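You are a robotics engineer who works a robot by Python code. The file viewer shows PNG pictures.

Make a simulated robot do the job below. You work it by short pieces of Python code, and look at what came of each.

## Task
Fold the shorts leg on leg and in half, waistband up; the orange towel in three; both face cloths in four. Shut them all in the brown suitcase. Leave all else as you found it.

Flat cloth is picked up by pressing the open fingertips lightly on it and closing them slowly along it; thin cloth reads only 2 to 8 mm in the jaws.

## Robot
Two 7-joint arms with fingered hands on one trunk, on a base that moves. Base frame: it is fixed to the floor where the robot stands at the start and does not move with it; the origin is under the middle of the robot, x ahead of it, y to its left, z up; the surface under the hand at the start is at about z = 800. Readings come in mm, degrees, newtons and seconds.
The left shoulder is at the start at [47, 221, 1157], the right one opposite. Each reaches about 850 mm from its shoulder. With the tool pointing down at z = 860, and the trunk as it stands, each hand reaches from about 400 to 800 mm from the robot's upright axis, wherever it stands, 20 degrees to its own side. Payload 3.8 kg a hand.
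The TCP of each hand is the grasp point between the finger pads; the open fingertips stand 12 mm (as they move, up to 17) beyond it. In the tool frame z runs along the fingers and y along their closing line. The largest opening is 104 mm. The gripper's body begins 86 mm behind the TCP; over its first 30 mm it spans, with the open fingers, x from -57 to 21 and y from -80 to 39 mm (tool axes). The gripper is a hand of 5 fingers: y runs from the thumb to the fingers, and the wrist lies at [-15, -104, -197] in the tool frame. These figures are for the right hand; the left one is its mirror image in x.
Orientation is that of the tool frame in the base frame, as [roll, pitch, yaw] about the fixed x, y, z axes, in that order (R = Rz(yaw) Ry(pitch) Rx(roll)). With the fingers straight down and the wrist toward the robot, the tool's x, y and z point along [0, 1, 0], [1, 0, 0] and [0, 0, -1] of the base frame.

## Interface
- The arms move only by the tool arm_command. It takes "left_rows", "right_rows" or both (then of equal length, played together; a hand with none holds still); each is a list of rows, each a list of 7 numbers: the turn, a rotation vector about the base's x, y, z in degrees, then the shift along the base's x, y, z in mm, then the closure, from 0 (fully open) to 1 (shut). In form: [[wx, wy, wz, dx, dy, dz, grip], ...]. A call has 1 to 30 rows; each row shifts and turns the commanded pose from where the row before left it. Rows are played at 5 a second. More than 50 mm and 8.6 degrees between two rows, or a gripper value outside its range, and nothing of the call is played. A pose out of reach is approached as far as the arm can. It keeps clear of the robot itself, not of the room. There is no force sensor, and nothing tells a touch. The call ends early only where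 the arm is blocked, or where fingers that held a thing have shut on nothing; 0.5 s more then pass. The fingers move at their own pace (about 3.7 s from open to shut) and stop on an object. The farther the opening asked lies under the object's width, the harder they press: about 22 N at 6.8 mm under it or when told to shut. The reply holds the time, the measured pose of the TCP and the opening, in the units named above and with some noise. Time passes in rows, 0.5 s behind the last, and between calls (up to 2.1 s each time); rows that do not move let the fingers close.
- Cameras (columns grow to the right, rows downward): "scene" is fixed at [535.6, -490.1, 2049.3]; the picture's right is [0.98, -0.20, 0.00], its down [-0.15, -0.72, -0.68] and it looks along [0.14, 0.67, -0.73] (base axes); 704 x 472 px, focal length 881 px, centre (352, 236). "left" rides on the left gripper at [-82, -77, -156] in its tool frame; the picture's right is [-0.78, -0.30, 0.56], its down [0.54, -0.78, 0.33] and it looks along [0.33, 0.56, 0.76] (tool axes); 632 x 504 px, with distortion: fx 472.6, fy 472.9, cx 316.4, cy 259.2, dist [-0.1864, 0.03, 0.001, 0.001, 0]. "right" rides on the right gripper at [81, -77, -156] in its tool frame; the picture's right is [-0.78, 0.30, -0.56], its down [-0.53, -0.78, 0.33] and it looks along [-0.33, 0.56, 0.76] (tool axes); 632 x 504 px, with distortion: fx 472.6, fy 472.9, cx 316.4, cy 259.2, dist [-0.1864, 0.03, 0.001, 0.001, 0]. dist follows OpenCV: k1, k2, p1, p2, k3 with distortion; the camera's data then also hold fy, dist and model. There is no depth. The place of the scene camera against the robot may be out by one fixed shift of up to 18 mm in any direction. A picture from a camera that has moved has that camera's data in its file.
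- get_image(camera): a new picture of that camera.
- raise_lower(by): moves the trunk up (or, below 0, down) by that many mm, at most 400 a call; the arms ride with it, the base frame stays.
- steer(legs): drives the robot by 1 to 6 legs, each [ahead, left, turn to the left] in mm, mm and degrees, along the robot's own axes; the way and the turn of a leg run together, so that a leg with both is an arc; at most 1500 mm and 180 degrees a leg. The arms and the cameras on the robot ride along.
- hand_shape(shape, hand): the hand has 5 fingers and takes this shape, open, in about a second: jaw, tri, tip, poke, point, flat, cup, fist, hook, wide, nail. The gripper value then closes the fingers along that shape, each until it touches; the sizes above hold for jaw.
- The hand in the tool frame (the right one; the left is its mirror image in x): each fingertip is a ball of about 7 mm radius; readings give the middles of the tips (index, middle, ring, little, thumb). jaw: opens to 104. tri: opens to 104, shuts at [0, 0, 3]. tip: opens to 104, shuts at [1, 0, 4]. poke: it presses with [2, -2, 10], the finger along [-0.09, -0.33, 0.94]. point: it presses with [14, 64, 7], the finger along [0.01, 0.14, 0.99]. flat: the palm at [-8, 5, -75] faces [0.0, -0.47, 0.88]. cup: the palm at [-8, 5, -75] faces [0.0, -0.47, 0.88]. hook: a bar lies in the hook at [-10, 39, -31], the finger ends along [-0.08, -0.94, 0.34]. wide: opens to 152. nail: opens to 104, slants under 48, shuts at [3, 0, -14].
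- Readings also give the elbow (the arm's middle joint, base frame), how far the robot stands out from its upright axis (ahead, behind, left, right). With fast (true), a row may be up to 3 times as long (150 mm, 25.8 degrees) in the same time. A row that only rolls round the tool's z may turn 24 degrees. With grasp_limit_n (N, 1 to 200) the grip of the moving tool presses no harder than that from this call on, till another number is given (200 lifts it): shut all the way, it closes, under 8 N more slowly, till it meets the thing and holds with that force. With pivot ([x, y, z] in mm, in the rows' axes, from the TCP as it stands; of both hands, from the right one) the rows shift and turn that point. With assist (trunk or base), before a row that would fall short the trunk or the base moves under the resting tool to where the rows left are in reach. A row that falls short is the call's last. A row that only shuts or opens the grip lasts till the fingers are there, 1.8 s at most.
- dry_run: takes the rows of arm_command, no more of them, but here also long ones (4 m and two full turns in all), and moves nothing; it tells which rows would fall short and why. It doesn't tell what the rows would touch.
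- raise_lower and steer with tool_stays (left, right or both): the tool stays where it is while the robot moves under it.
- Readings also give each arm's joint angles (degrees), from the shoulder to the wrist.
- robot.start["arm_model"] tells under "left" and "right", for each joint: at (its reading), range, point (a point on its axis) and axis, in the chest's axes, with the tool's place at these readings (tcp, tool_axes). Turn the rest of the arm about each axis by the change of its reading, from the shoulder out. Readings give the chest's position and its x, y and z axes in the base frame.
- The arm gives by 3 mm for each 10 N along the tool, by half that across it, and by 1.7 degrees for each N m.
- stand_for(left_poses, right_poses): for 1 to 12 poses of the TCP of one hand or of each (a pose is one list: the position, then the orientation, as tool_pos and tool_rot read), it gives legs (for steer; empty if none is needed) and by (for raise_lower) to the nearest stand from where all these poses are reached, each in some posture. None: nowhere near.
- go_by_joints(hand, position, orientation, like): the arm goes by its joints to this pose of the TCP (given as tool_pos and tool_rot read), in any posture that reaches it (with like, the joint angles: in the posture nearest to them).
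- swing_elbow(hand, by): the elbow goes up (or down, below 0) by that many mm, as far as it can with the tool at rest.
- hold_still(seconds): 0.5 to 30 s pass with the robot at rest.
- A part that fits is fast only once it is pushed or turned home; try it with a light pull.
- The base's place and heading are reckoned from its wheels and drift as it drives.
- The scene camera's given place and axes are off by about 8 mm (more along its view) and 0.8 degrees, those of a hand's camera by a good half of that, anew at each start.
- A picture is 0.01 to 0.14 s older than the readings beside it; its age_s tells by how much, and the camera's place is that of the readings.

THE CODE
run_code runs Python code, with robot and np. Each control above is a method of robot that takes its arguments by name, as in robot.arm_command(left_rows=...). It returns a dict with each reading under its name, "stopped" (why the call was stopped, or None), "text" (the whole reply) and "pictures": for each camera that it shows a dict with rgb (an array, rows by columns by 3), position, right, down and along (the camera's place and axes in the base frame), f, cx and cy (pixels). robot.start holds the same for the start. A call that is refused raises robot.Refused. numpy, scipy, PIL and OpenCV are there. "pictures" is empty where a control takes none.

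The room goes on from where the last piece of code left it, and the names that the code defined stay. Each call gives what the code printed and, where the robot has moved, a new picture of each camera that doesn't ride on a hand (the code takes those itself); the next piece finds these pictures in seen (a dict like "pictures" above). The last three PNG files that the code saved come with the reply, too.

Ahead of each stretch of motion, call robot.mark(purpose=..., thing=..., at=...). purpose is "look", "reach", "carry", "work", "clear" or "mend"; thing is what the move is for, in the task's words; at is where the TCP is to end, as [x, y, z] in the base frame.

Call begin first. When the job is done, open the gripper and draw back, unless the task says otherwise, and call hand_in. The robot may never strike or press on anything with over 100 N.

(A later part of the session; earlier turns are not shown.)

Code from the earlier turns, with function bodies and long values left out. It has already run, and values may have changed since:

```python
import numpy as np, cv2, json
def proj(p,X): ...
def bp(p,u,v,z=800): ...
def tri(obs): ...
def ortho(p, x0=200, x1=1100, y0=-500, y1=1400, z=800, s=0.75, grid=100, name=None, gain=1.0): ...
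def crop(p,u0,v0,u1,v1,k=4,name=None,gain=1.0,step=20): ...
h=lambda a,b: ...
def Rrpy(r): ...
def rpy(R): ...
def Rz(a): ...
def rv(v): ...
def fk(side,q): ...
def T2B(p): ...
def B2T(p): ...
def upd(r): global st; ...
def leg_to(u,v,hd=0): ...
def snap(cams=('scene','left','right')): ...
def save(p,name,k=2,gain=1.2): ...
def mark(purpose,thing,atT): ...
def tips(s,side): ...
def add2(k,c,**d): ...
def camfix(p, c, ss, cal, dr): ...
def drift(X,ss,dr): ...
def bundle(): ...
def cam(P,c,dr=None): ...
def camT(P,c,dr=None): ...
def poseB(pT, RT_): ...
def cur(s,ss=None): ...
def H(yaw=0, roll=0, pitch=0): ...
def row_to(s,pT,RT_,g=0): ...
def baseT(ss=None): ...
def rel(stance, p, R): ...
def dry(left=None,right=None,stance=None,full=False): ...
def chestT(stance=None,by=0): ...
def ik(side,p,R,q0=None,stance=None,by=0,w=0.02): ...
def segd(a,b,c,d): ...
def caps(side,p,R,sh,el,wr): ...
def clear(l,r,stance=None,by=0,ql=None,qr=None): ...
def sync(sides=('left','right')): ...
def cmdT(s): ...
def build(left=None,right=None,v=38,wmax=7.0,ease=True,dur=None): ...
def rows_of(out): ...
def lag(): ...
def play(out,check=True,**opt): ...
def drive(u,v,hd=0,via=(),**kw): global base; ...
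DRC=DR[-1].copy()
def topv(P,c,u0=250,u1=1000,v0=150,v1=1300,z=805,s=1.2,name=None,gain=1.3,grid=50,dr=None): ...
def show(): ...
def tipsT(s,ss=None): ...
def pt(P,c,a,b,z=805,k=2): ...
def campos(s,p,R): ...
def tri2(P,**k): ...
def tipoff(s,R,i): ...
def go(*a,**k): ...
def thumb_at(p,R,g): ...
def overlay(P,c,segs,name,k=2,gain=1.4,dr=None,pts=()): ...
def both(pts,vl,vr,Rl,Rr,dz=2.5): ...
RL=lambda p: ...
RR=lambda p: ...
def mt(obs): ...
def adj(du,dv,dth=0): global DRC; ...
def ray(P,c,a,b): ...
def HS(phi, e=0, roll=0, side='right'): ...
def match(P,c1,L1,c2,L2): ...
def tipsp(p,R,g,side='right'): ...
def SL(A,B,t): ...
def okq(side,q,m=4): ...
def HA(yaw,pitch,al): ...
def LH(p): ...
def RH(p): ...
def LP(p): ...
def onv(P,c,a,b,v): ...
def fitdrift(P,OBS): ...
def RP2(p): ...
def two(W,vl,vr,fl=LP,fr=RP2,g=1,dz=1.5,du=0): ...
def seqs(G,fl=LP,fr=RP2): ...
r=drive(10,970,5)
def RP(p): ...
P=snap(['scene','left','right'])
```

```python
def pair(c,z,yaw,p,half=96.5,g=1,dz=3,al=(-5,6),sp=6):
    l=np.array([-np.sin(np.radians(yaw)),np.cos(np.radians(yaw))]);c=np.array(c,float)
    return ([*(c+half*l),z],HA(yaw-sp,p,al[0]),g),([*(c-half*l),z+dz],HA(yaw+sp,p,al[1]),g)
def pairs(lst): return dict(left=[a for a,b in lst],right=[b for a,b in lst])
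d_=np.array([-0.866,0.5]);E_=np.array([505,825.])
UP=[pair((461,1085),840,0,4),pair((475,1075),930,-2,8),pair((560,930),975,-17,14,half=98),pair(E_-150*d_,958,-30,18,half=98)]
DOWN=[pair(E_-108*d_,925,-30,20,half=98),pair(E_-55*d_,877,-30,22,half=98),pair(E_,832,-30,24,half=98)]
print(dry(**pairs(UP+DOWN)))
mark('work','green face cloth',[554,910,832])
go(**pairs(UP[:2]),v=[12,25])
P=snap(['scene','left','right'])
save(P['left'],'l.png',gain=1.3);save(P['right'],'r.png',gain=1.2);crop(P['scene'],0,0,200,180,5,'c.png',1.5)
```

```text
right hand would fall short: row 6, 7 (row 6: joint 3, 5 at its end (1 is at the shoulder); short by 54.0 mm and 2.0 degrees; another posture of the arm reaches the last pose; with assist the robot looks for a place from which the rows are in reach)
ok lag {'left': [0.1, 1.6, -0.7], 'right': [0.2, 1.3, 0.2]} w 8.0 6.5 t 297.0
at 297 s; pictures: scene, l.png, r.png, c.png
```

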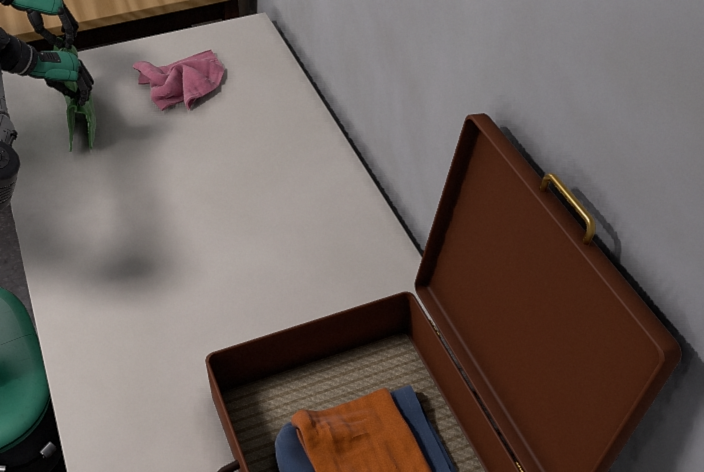

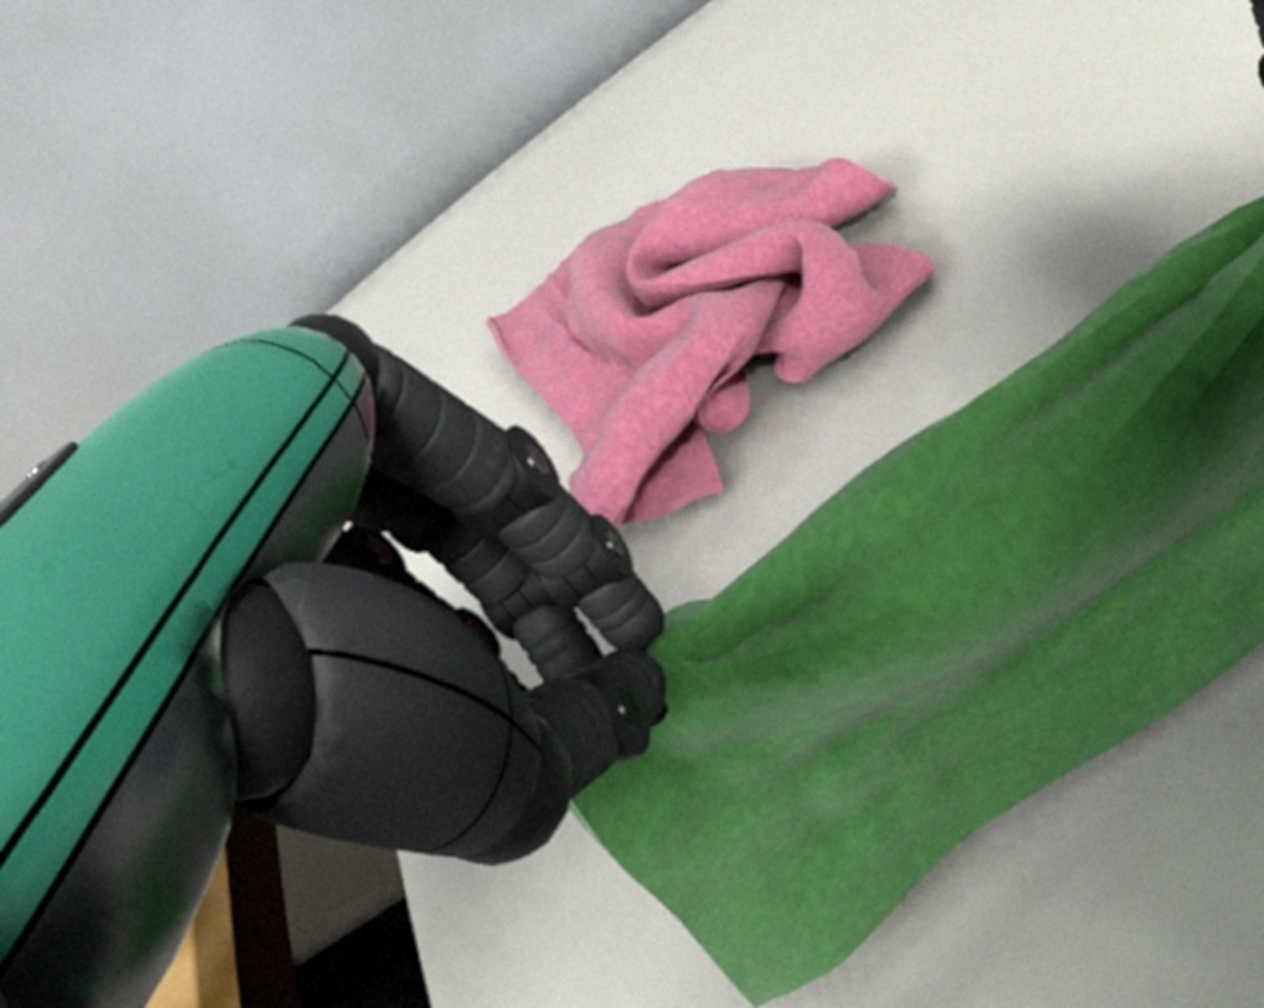

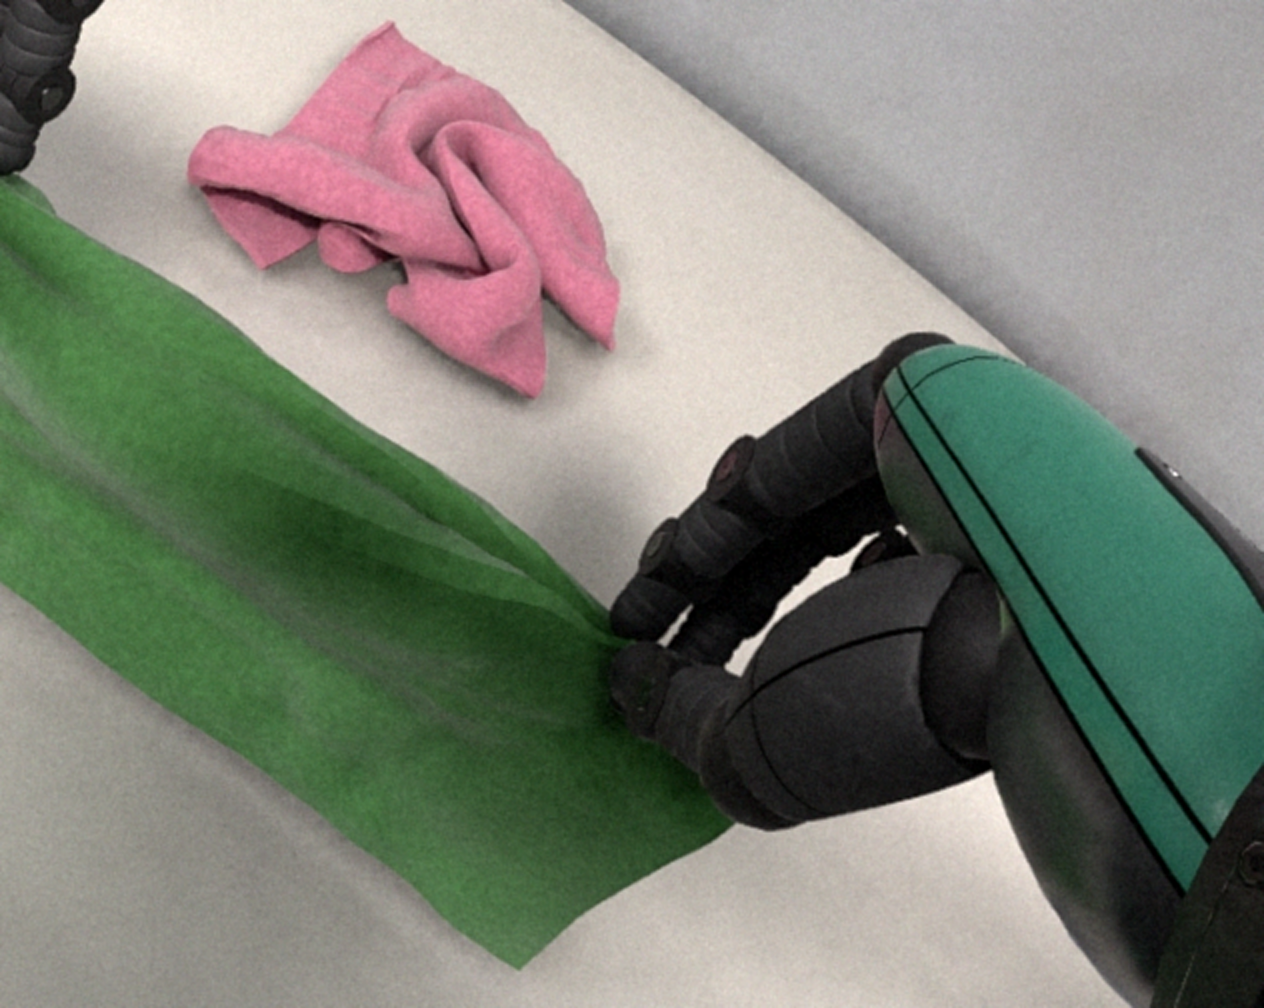

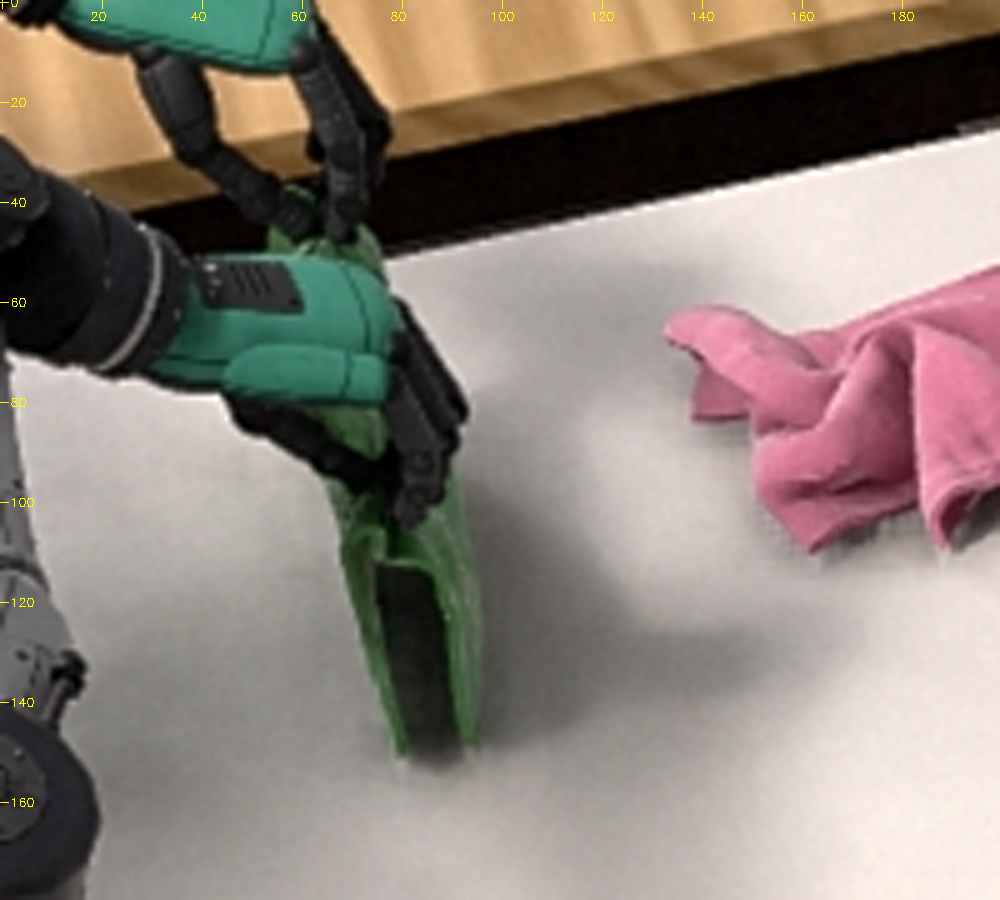

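```python
PK2=P
def pr2(c,z,yaw,p,half=98,g=1,dz=3,yl=-6,yr=6,al=-5,ar=6):
    l=np.array([-np.sin(np.radians(yaw)),np.cos(np.radians(yaw))]);c=np.array(c,float)
    return ([*(c+half*l),z],HA(yaw+yl,p,al),g),([*(c-half*l),z+dz],HA(yaw+yr,p,ar),g)
for E0,yw,yr,ar in [((505,825),-30,18,14),((520,800),-30,15,12),((520,760),-30,12,12),((520,800),-25,12,12),((540,760),-30,6,12)]:
    E_=np.array(E0,float);d_=-np.array([np.cos(np.radians(yw)),np.sin(np.radians(yw))]);k=dict(yr=yr,ar=ar)
    UP=[pr2((560,930),968,-17,14,**k),pr2(E_-150*d_,952,yw,18,**k)]
    DOWN=[pr2(E_-108*d_,922,yw,20,**k),pr2(E_-55*d_,875,yw,22,**k),pr2(E_,832,yw,22,**k)]
    print(E0,yw,yr,ar,dry(**pairs(UP+DOWN))[:150])
```

```text
(505, 825) -30 18 14 right hand would fall short: row 4, 5 (row 4: joint 5 at its end (1 is at the shoulder); short by 43.0 mm and 1.0 degrees; another posture of the arm 
(520, 800) -30 15 12 left hand would fall short: row 2 (row 2: joint 2 at its end (1 is at the shoulder); short by 16.0 mm and 1.0 degrees; the last pose is in reach with 
(520, 760) -30 12 12 left hand would fall short: row 2, 3 (row 2: joint 2 at its end (1 is at the shoulder); short by 41.0 mm and 2.0 degrees; the last pose is in reach wi
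(520, 800) -25 12 12 right hand would fall short: row 4, 5 (row 4: joint 5 at its end (1 is at the shoulder); short by 44.0 mm and 1.0 degrees; another posture of the arm 
(540, 760) -30 6 12 left hand would fall short: row 2, 3 (row 2: joint 2 at its end (1 is at the shoulder); short by 59.0 mm and 3.0 degrees; the last pose is in reach wi
at 299 s; pictures: scene
```

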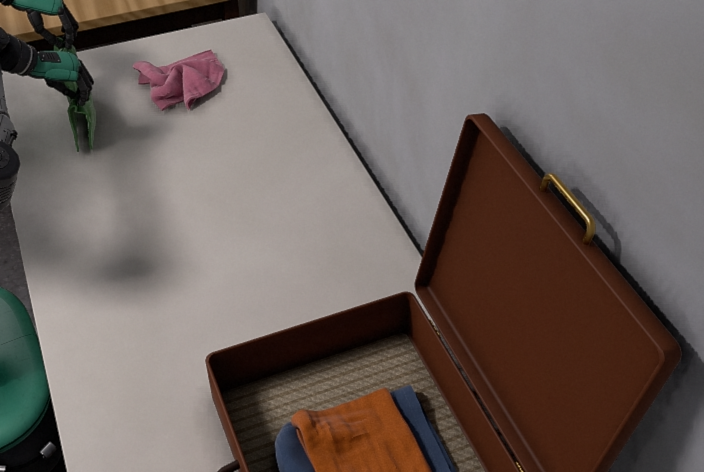

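```python
crop(PK2['right'],80,0,325,210,5,'r.png',1.1);crop(PK2['left'],230,60,480,275,5,'l.png',1.2)
topv(PK2,'right',590,860,980,1260,815,4,'t.png',gain=1.1)
```

```text
at 299 s; pictures: r.png, l.png, t.png
```

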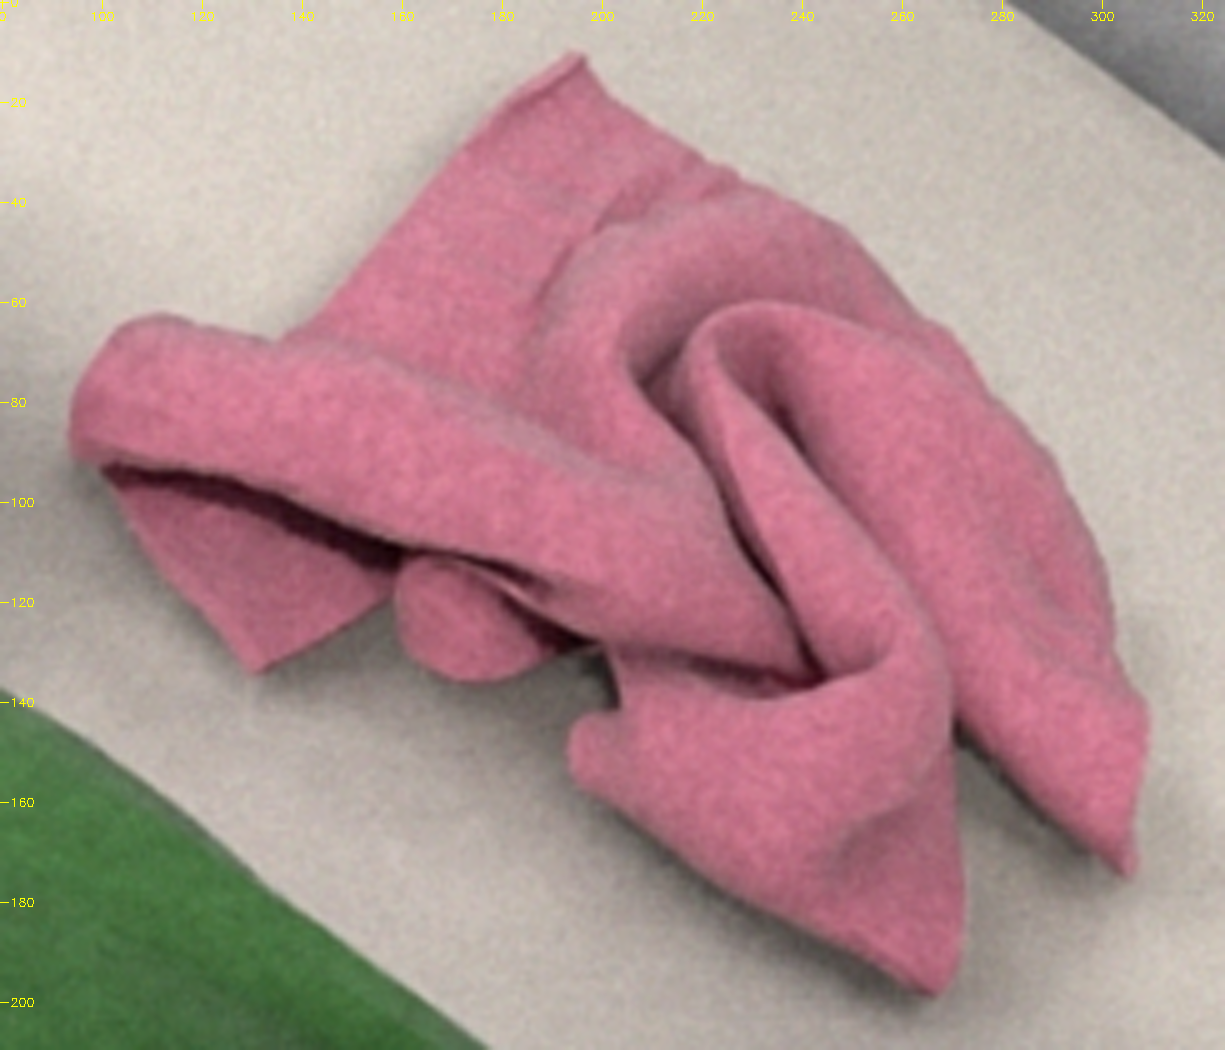

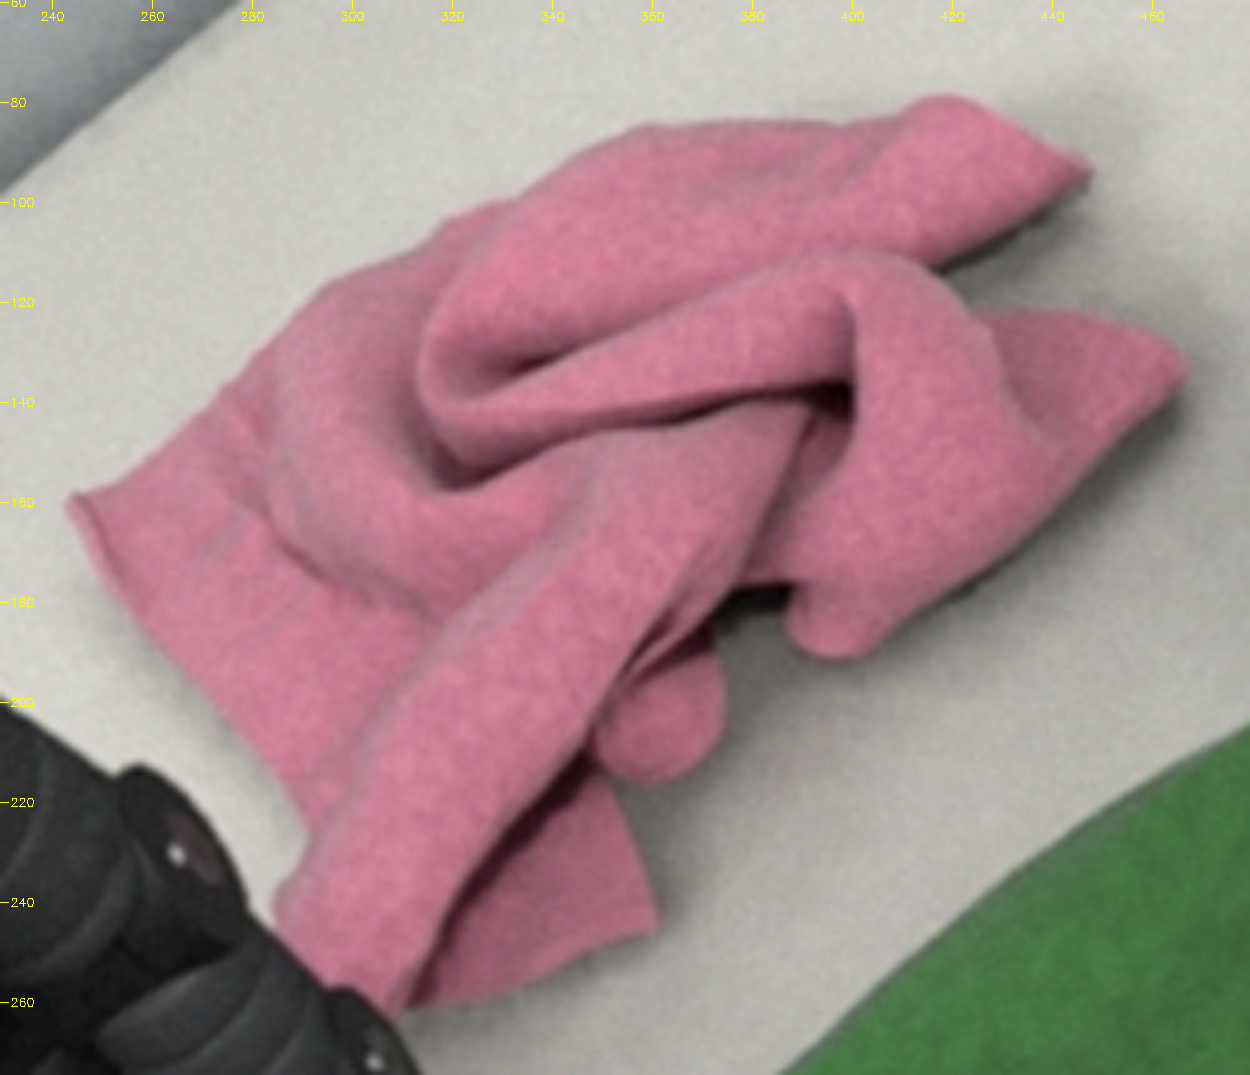

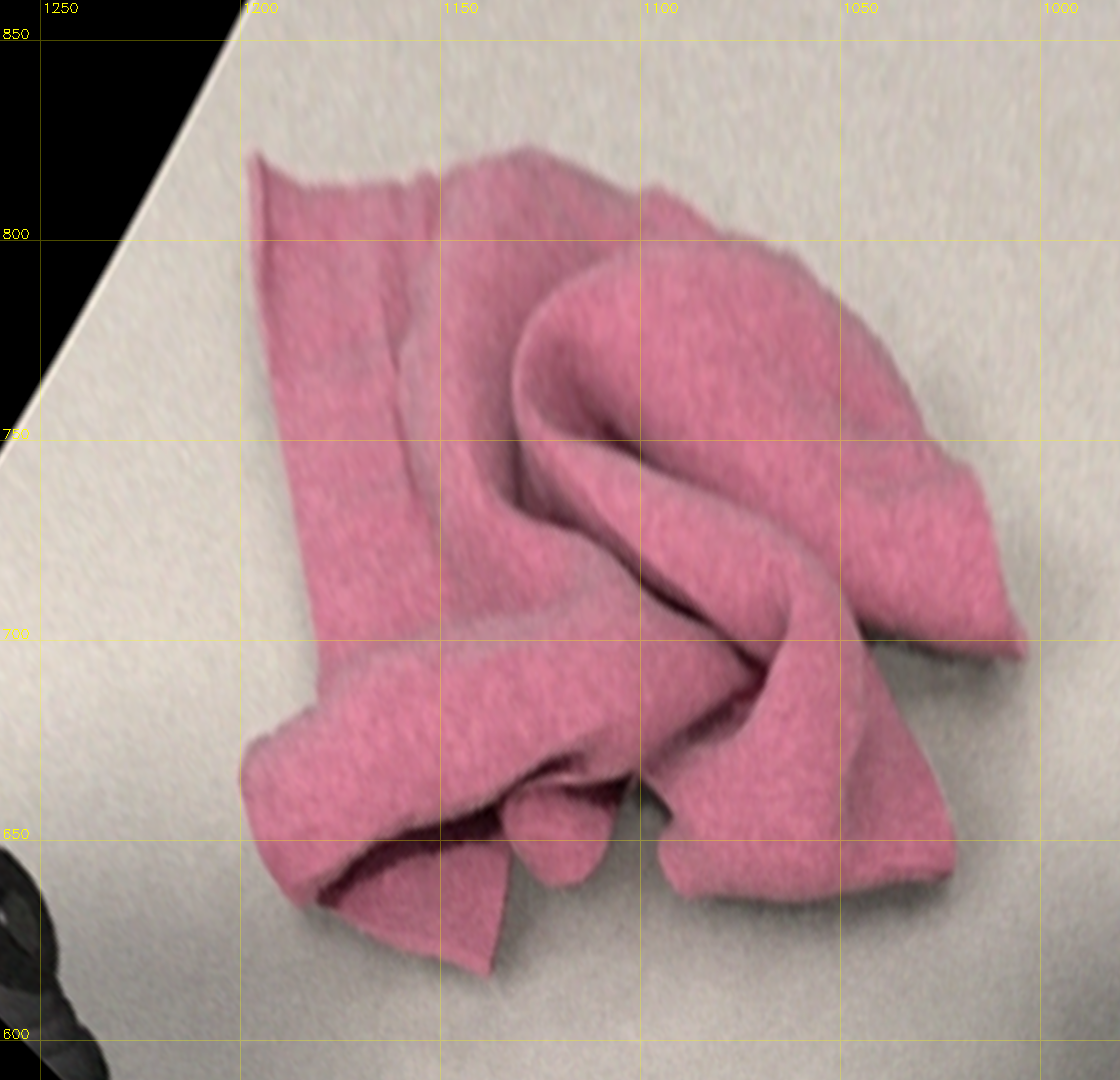

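```python
for E0,yw,yr,ar in [((520,830),-10,6,12),((530,820),-15,12,12),((540,820),-15,12,15),((520,830),0,6,10)]:
    E_=np.array(E0,float);d_=-np.array([np.cos(np.radians(yw)),np.sin(np.radians(yw))]);k=dict(yr=yr,ar=ar)
    UP=[pr2((560,950),968,yw*0.6,12,**k),pr2(E_-150*d_,952,yw,16,**k)]
    DOWN=[pr2(E_-108*d_,922,yw,18,**k),pr2(E_-55*d_,875,yw,19,**k),pr2(E_,832,yw,20,**k)]
    print(E0,yw,yr,ar,dry(**pairs(UP+DOWN))[:150])
for stn,by in [((25,1050,-5),-160),((25,1050,-5),-60),((20,950,0),-100)]:
  for yw in (60,75,90):
    a=ik('left',[530,1090,818],H(-yw,0,2),stance=stn,by=by);b=ik('right',[585,810,818],H(yw,0,2),stance=stn,by=by)
    print(stn,by,yw,a[0].round(),round(a[1],1),'|',b[0].round(),round(b[1],1))
clear(([800,1185,815],HA(10,3,-10)),([725,1030,818],HA(-15,3,10)),stance=(25,1050,-5),by=-160)
```

```text
(520, 830) -10 6 12 every row is in reach
(530, 820) -15 12 12 every row is in reach
(540, 820) -15 12 15 every row is in reach
(520, 830) 0 6 10 every row is in reach
(25, 1050, -5) -160 60 [ 65.  48. -42. 122.  70. -76.   3.] 0.0 | [ 153.   54. -145.  117.  -96.   25. -170.] 65.5
(25, 1050, -5) -160 75 [ 64.  45. -39. 116.  79. -79. -16.] 0.0 | [ 152.   54. -145.  120. -106.   22. -170.] 97.6
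(25, 1050, -5) -160 90 [ 65.  40. -37. 109.  86. -86. -33.] 0.0 | [ 150.   53. -145.  121. -116.   19. -170.] 128.7
(25, 1050, -5) -60 60 [ 51.  46. -51. 109.  63. -60.  -6.] 0.0 | [ 125.   46. -145.  102. -104.    9. -170.] 56.9
(25, 1050, -5) -60 75 [ 50.  42. -47. 103.  74. -66. -28.] 0.0 | [ 111.   38. -145.   68. -162.  -49. -117.] 55.6
(25, 1050, -5) -60 90 [ 51.  37. -44.  95.  81. -75. -47.] 0.0 | [  86.   13. -145.    4. -162.  -97. -111.] 54.1
(20, 950, 0) -100 60 [ 52.  52. -40. 111.  76. -67. -19.] 0.0 | [ 137.   43. -145.  109.  -92.   14. -170.] 36.2
(20, 950, 0) -100 75 [ 52.  47. -37. 104.  84. -75. -37.] 0.0 | [ 136.   43. -145.  111. -103.   12. -170.] 65.3
(20, 950, 0) -100 90 [ 55.  41. -36.  97.  88. -85. -53.] 0.0 | [ 121.   35. -145.   75. -162.  -53. -117.] 67.0
(25, 1050, -5) gap 14 (6, 6) L err 0.0 [ 81.  28. -45.  71.  36. -73.  45.] el [ 399. 1361.  912.] | R err 0.0 [  90.    9.  -65.   73. -148.   80. -112.] el [382. 778. 933.]
at 300 s; pictures: scene
```

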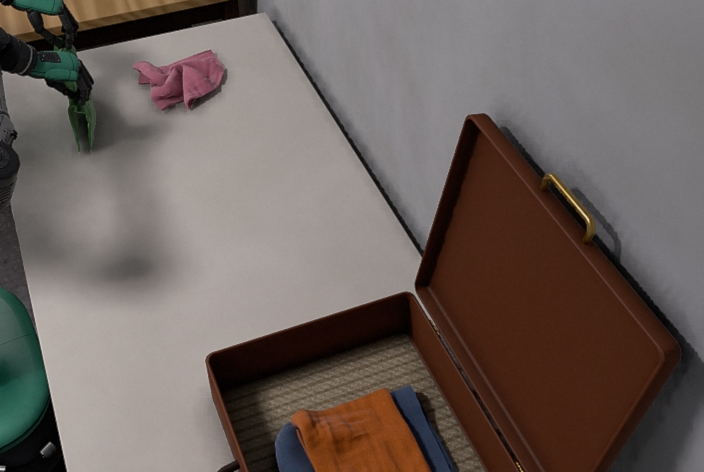

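```python
E_=np.array([530,820.]);yw=-15;d_=-np.array([np.cos(np.radians(yw)),np.sin(np.radians(yw))]);k=dict(yr=12,ar=12)
UP=[pr2((555,960),968,yw*0.6,12,**k),pr2(E_-168*d_,950,yw,16,**k)]
DOWN=[pr2(E_-118*d_,922,yw,18,**k),pr2(E_-60*d_,876,yw,19,**k),pr2(E_,831,yw,20,**k)]
print(dry(**pairs(UP+DOWN)))
go(**pairs(UP),v=[28,22])
go(**pairs(DOWN),v=[14,18,16])
P=snap(['scene','left','right'])
save(P['left'],'l.png',gain=1.3);save(P['right'],'r.png',gain=1.2);crop(P['scene'],40,60,260,240,5,'c.png',1.5)
```

```text
every row is in reach
ok lag {'left': [-0.1, 1.8, -0.6], 'right': [0.9, 0.8, 0.1]} w 8.0 6.1 t 304.0
ok lag {'left': [-0.1, 1.6, -0.9], 'right': [0.3, 1.4, -0.1]} w 8.0 6.1 t 307.6
at 308 s; pictures: scene, l.png, r.png, c.png
```

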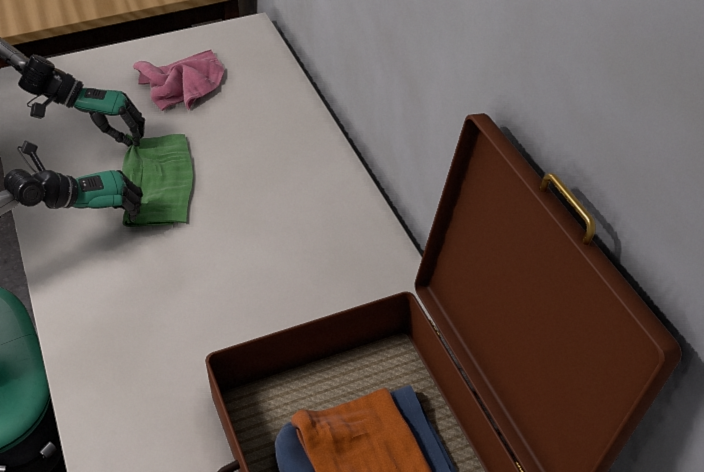

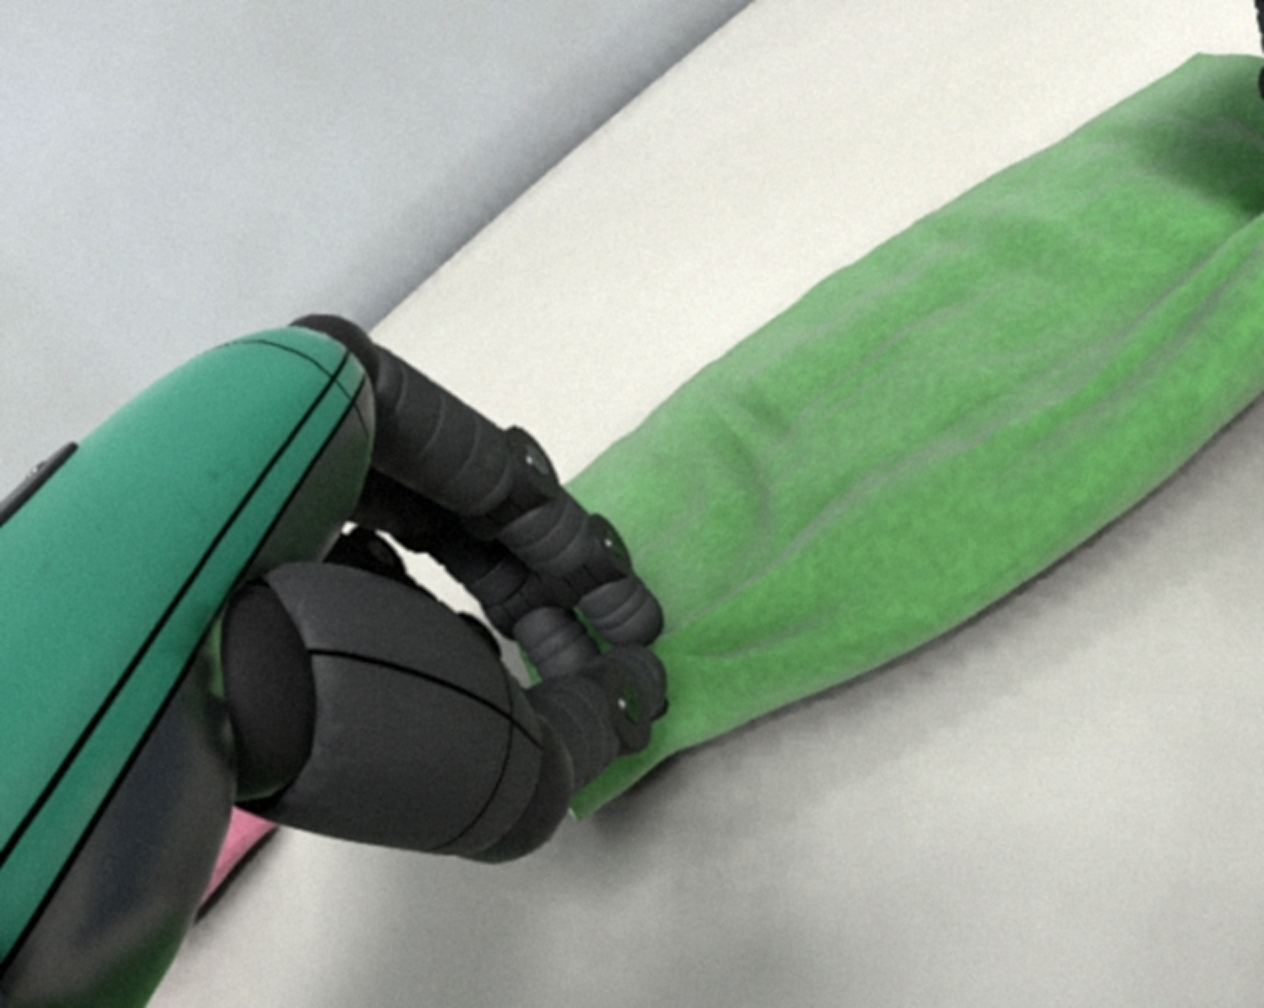

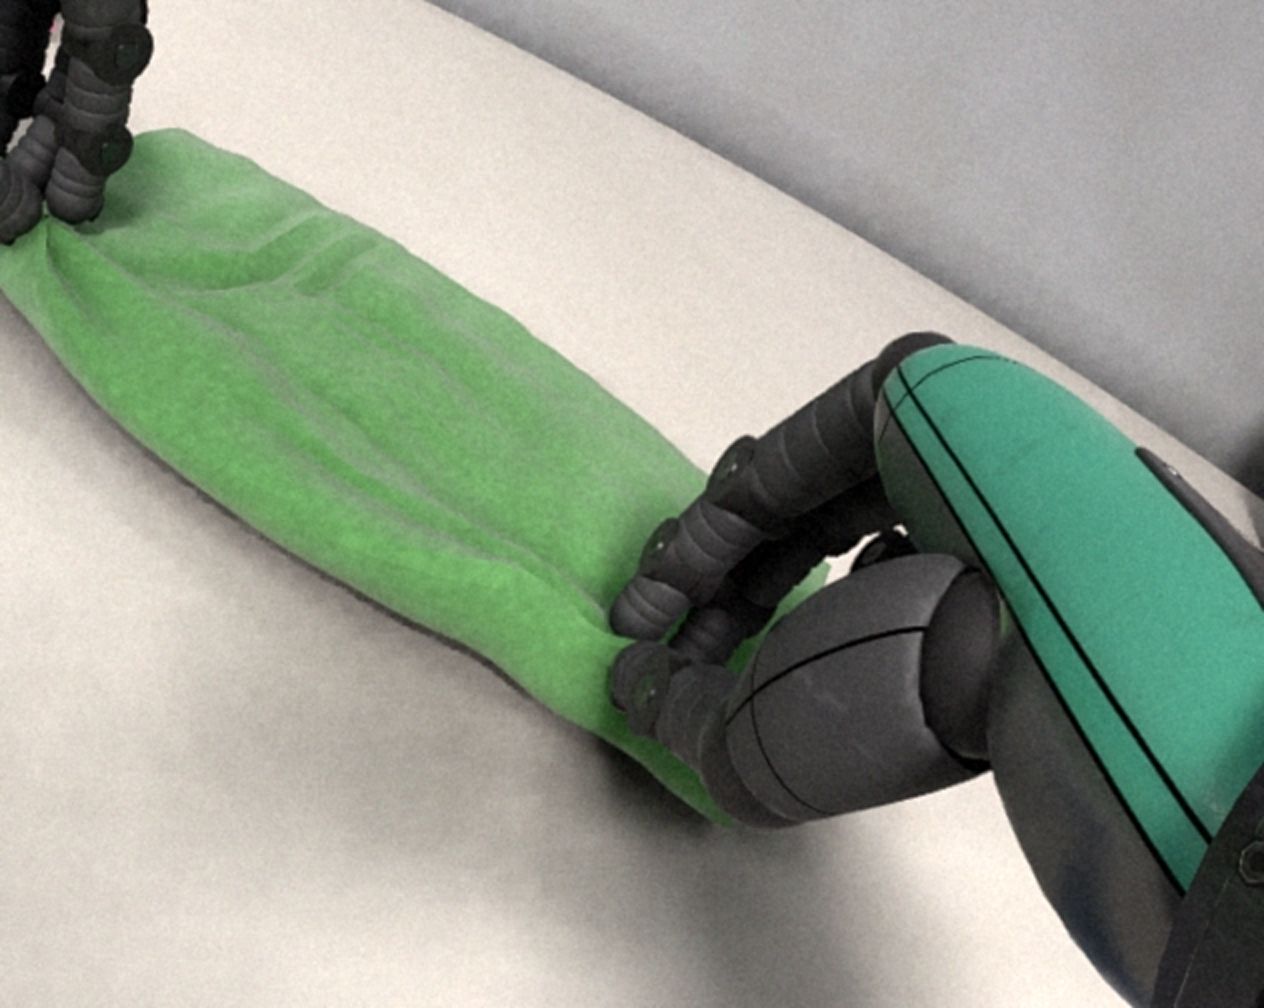

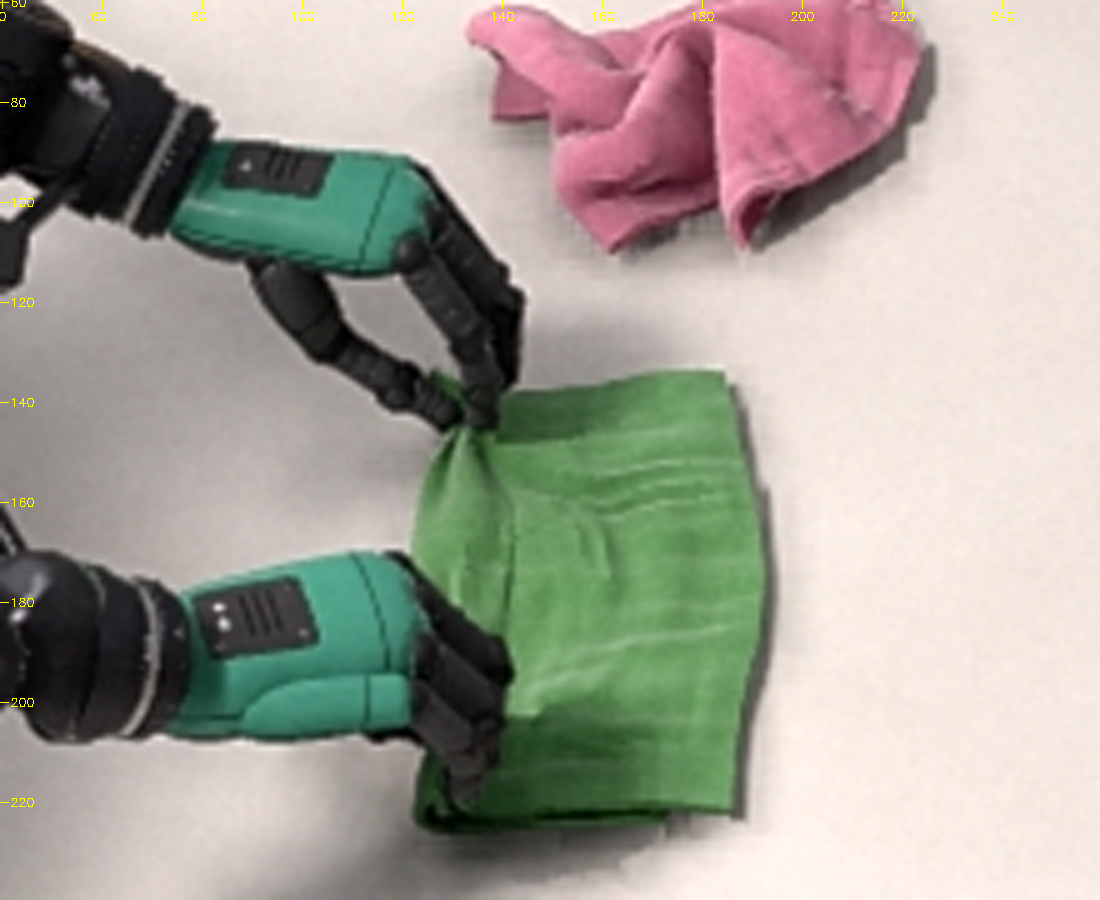

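```python
topv(P,'scene',440,740,620,1000,806,3,'t.png',gain=1.5);crop(P['scene'],115,195,205,240,12,'c.png',1.9)
for yr,ar in [(12,12),(12,22),(20,22)]:
    k=dict(yr=yr,ar=ar)
    W=[pr2(E_-6*d_,862,yw,45,**k),pr2(E_+12*d_,862,yw,48,**k),pr2(E_+22*d_,836,yw,32,**k)]
    print(dry(**pairs(W))[:200])
```

```text
every row is in reach
every row is in reach
every row is in reach
at 308 s; pictures: scene, t.png, c.png
```

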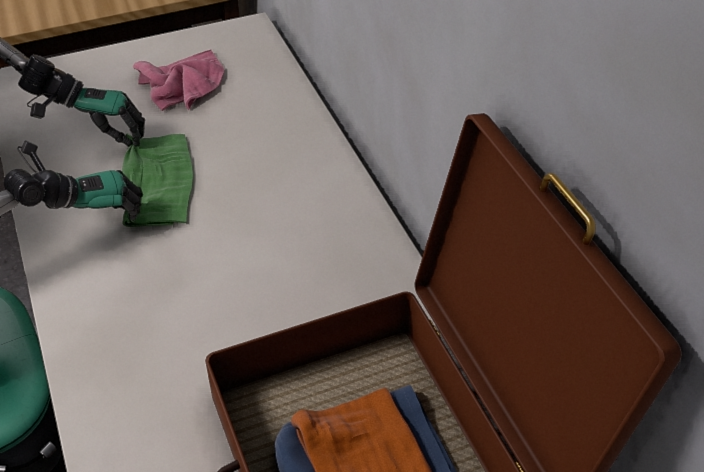

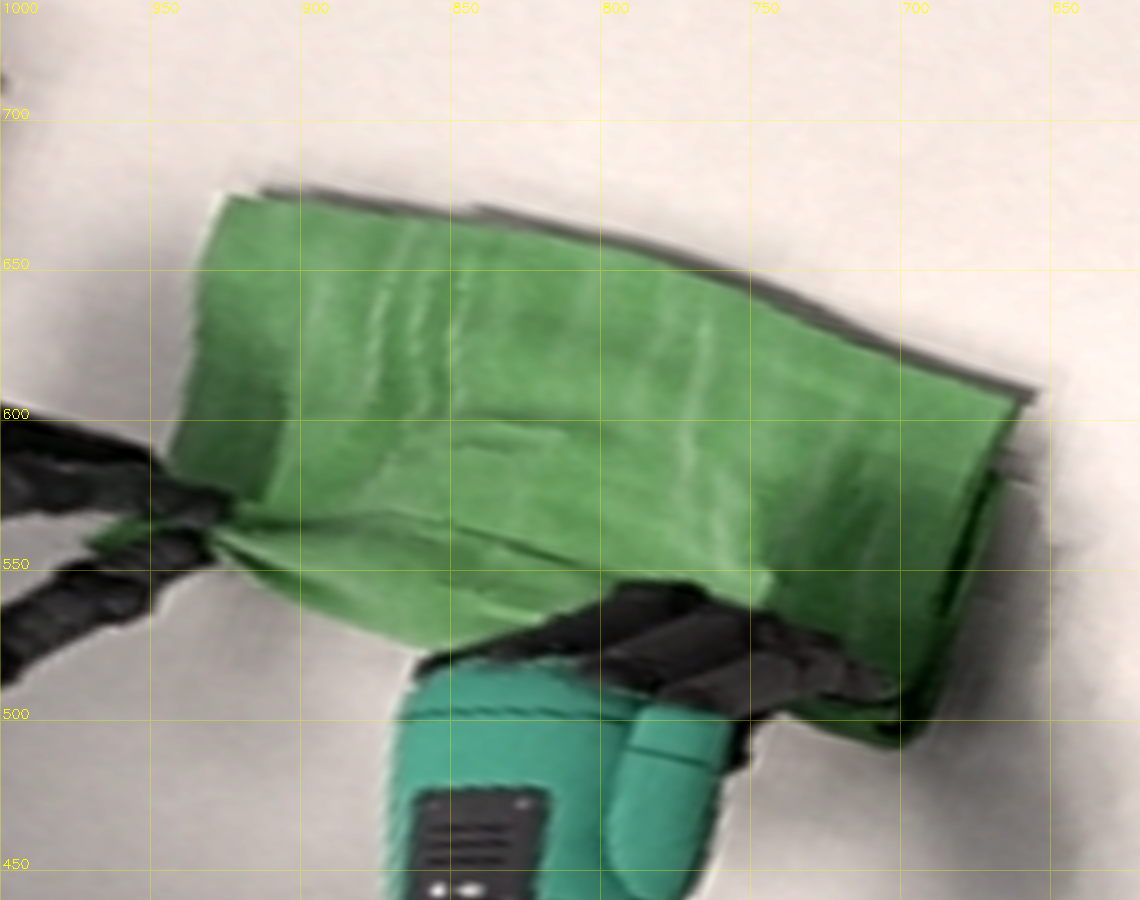

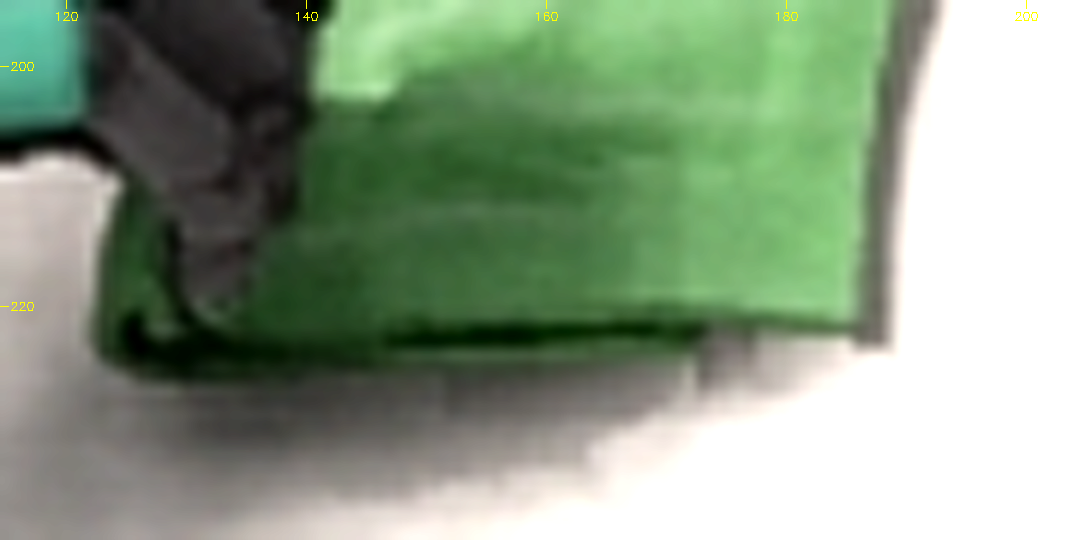

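```python
k=dict(yr=12,ar=12)
W=[pr2(E_-10*d_,866,yw,48,**k),pr2(E_+12*d_,868,yw,55,**k)]
go(**pairs(W),v=[12,8])
P=snap(['scene','left','right'])
topv(P,'scene',440,740,620,1000,806,3,'t.png',gain=1.5);crop(P['scene'],100,185,200,245,12,'c.png',1.9)
```

```text
ok lag {'left': [0.0, 1.9, -0.4], 'right': [0.2, 0.3, 0.2]} w 4.6 6.1 t 309.9
at 310 s; pictures: scene, t.png, c.png
```

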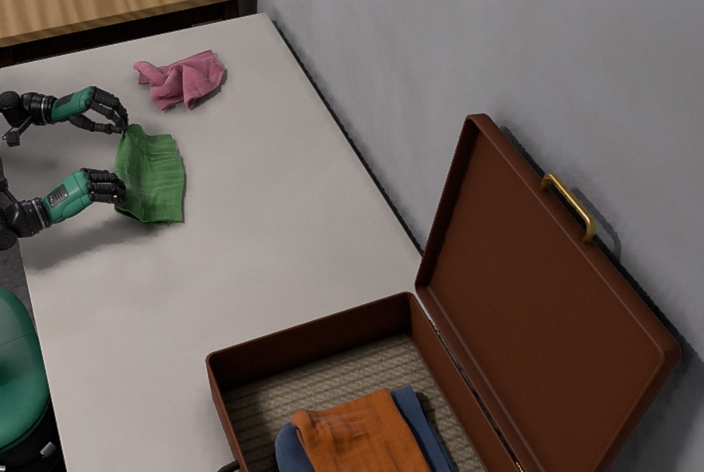

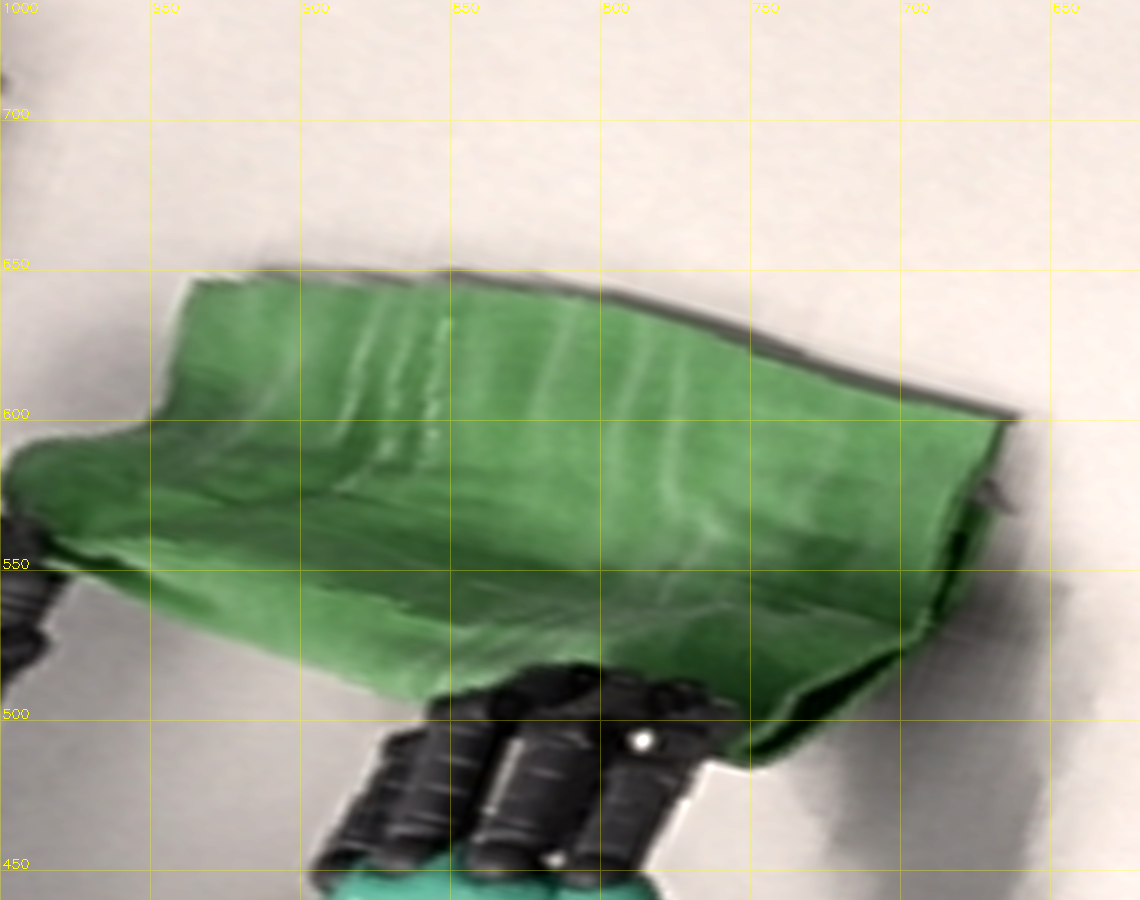

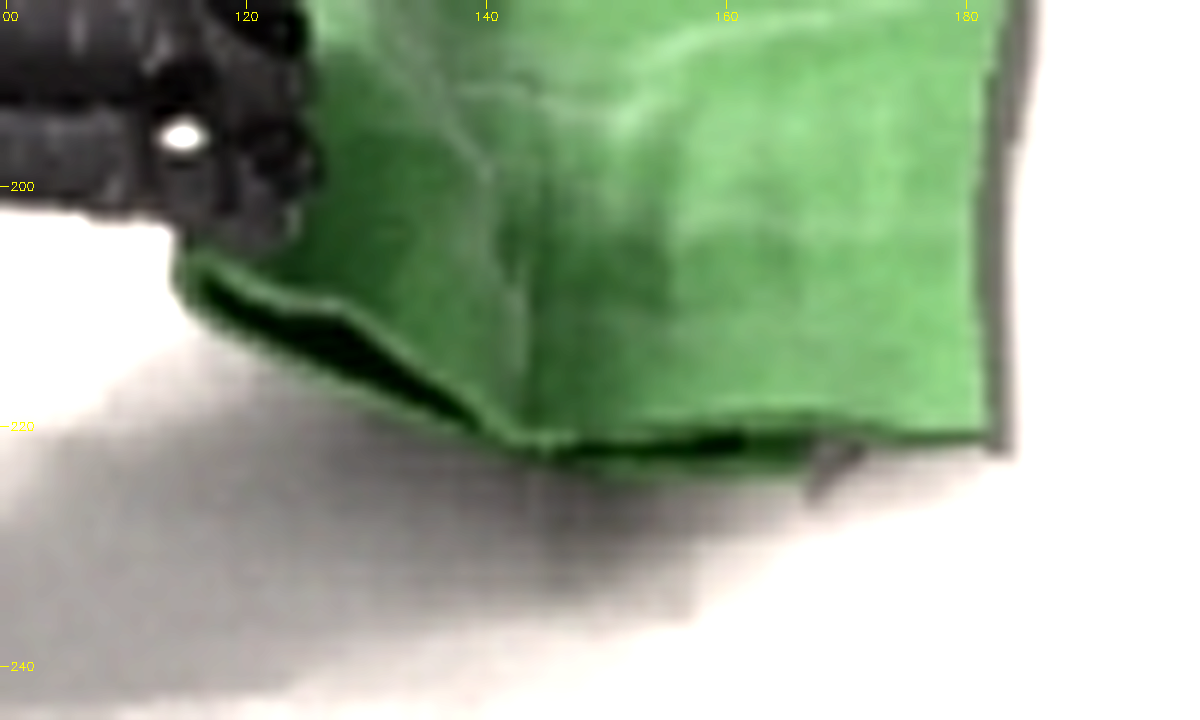

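```python
mark('mend','green face cloth',[554,910,836])
W=[pr2(E_-50*d_,915,yw,55,**k),pr2(E_-150*d_,950,yw,55,**k)]
go(**pairs(W),v=[20,20])
upd(robot.hold_still(seconds=0.6))
P=snap(['scene','left','right'])
crop(P['scene'],120,50,260,240,6,'c.png',1.7);save(P['left'],'l.png',gain=1.3);save(P['right'],'r.png',gain=1.2)
```

```text
ok lag {'left': [0.1, 2.0, -0.8], 'right': [0.5, 1.6, -0.2]} w 4.6 6.1 t 312.6
at 313 s; pictures: scene, c.png, l.png, r.png
```

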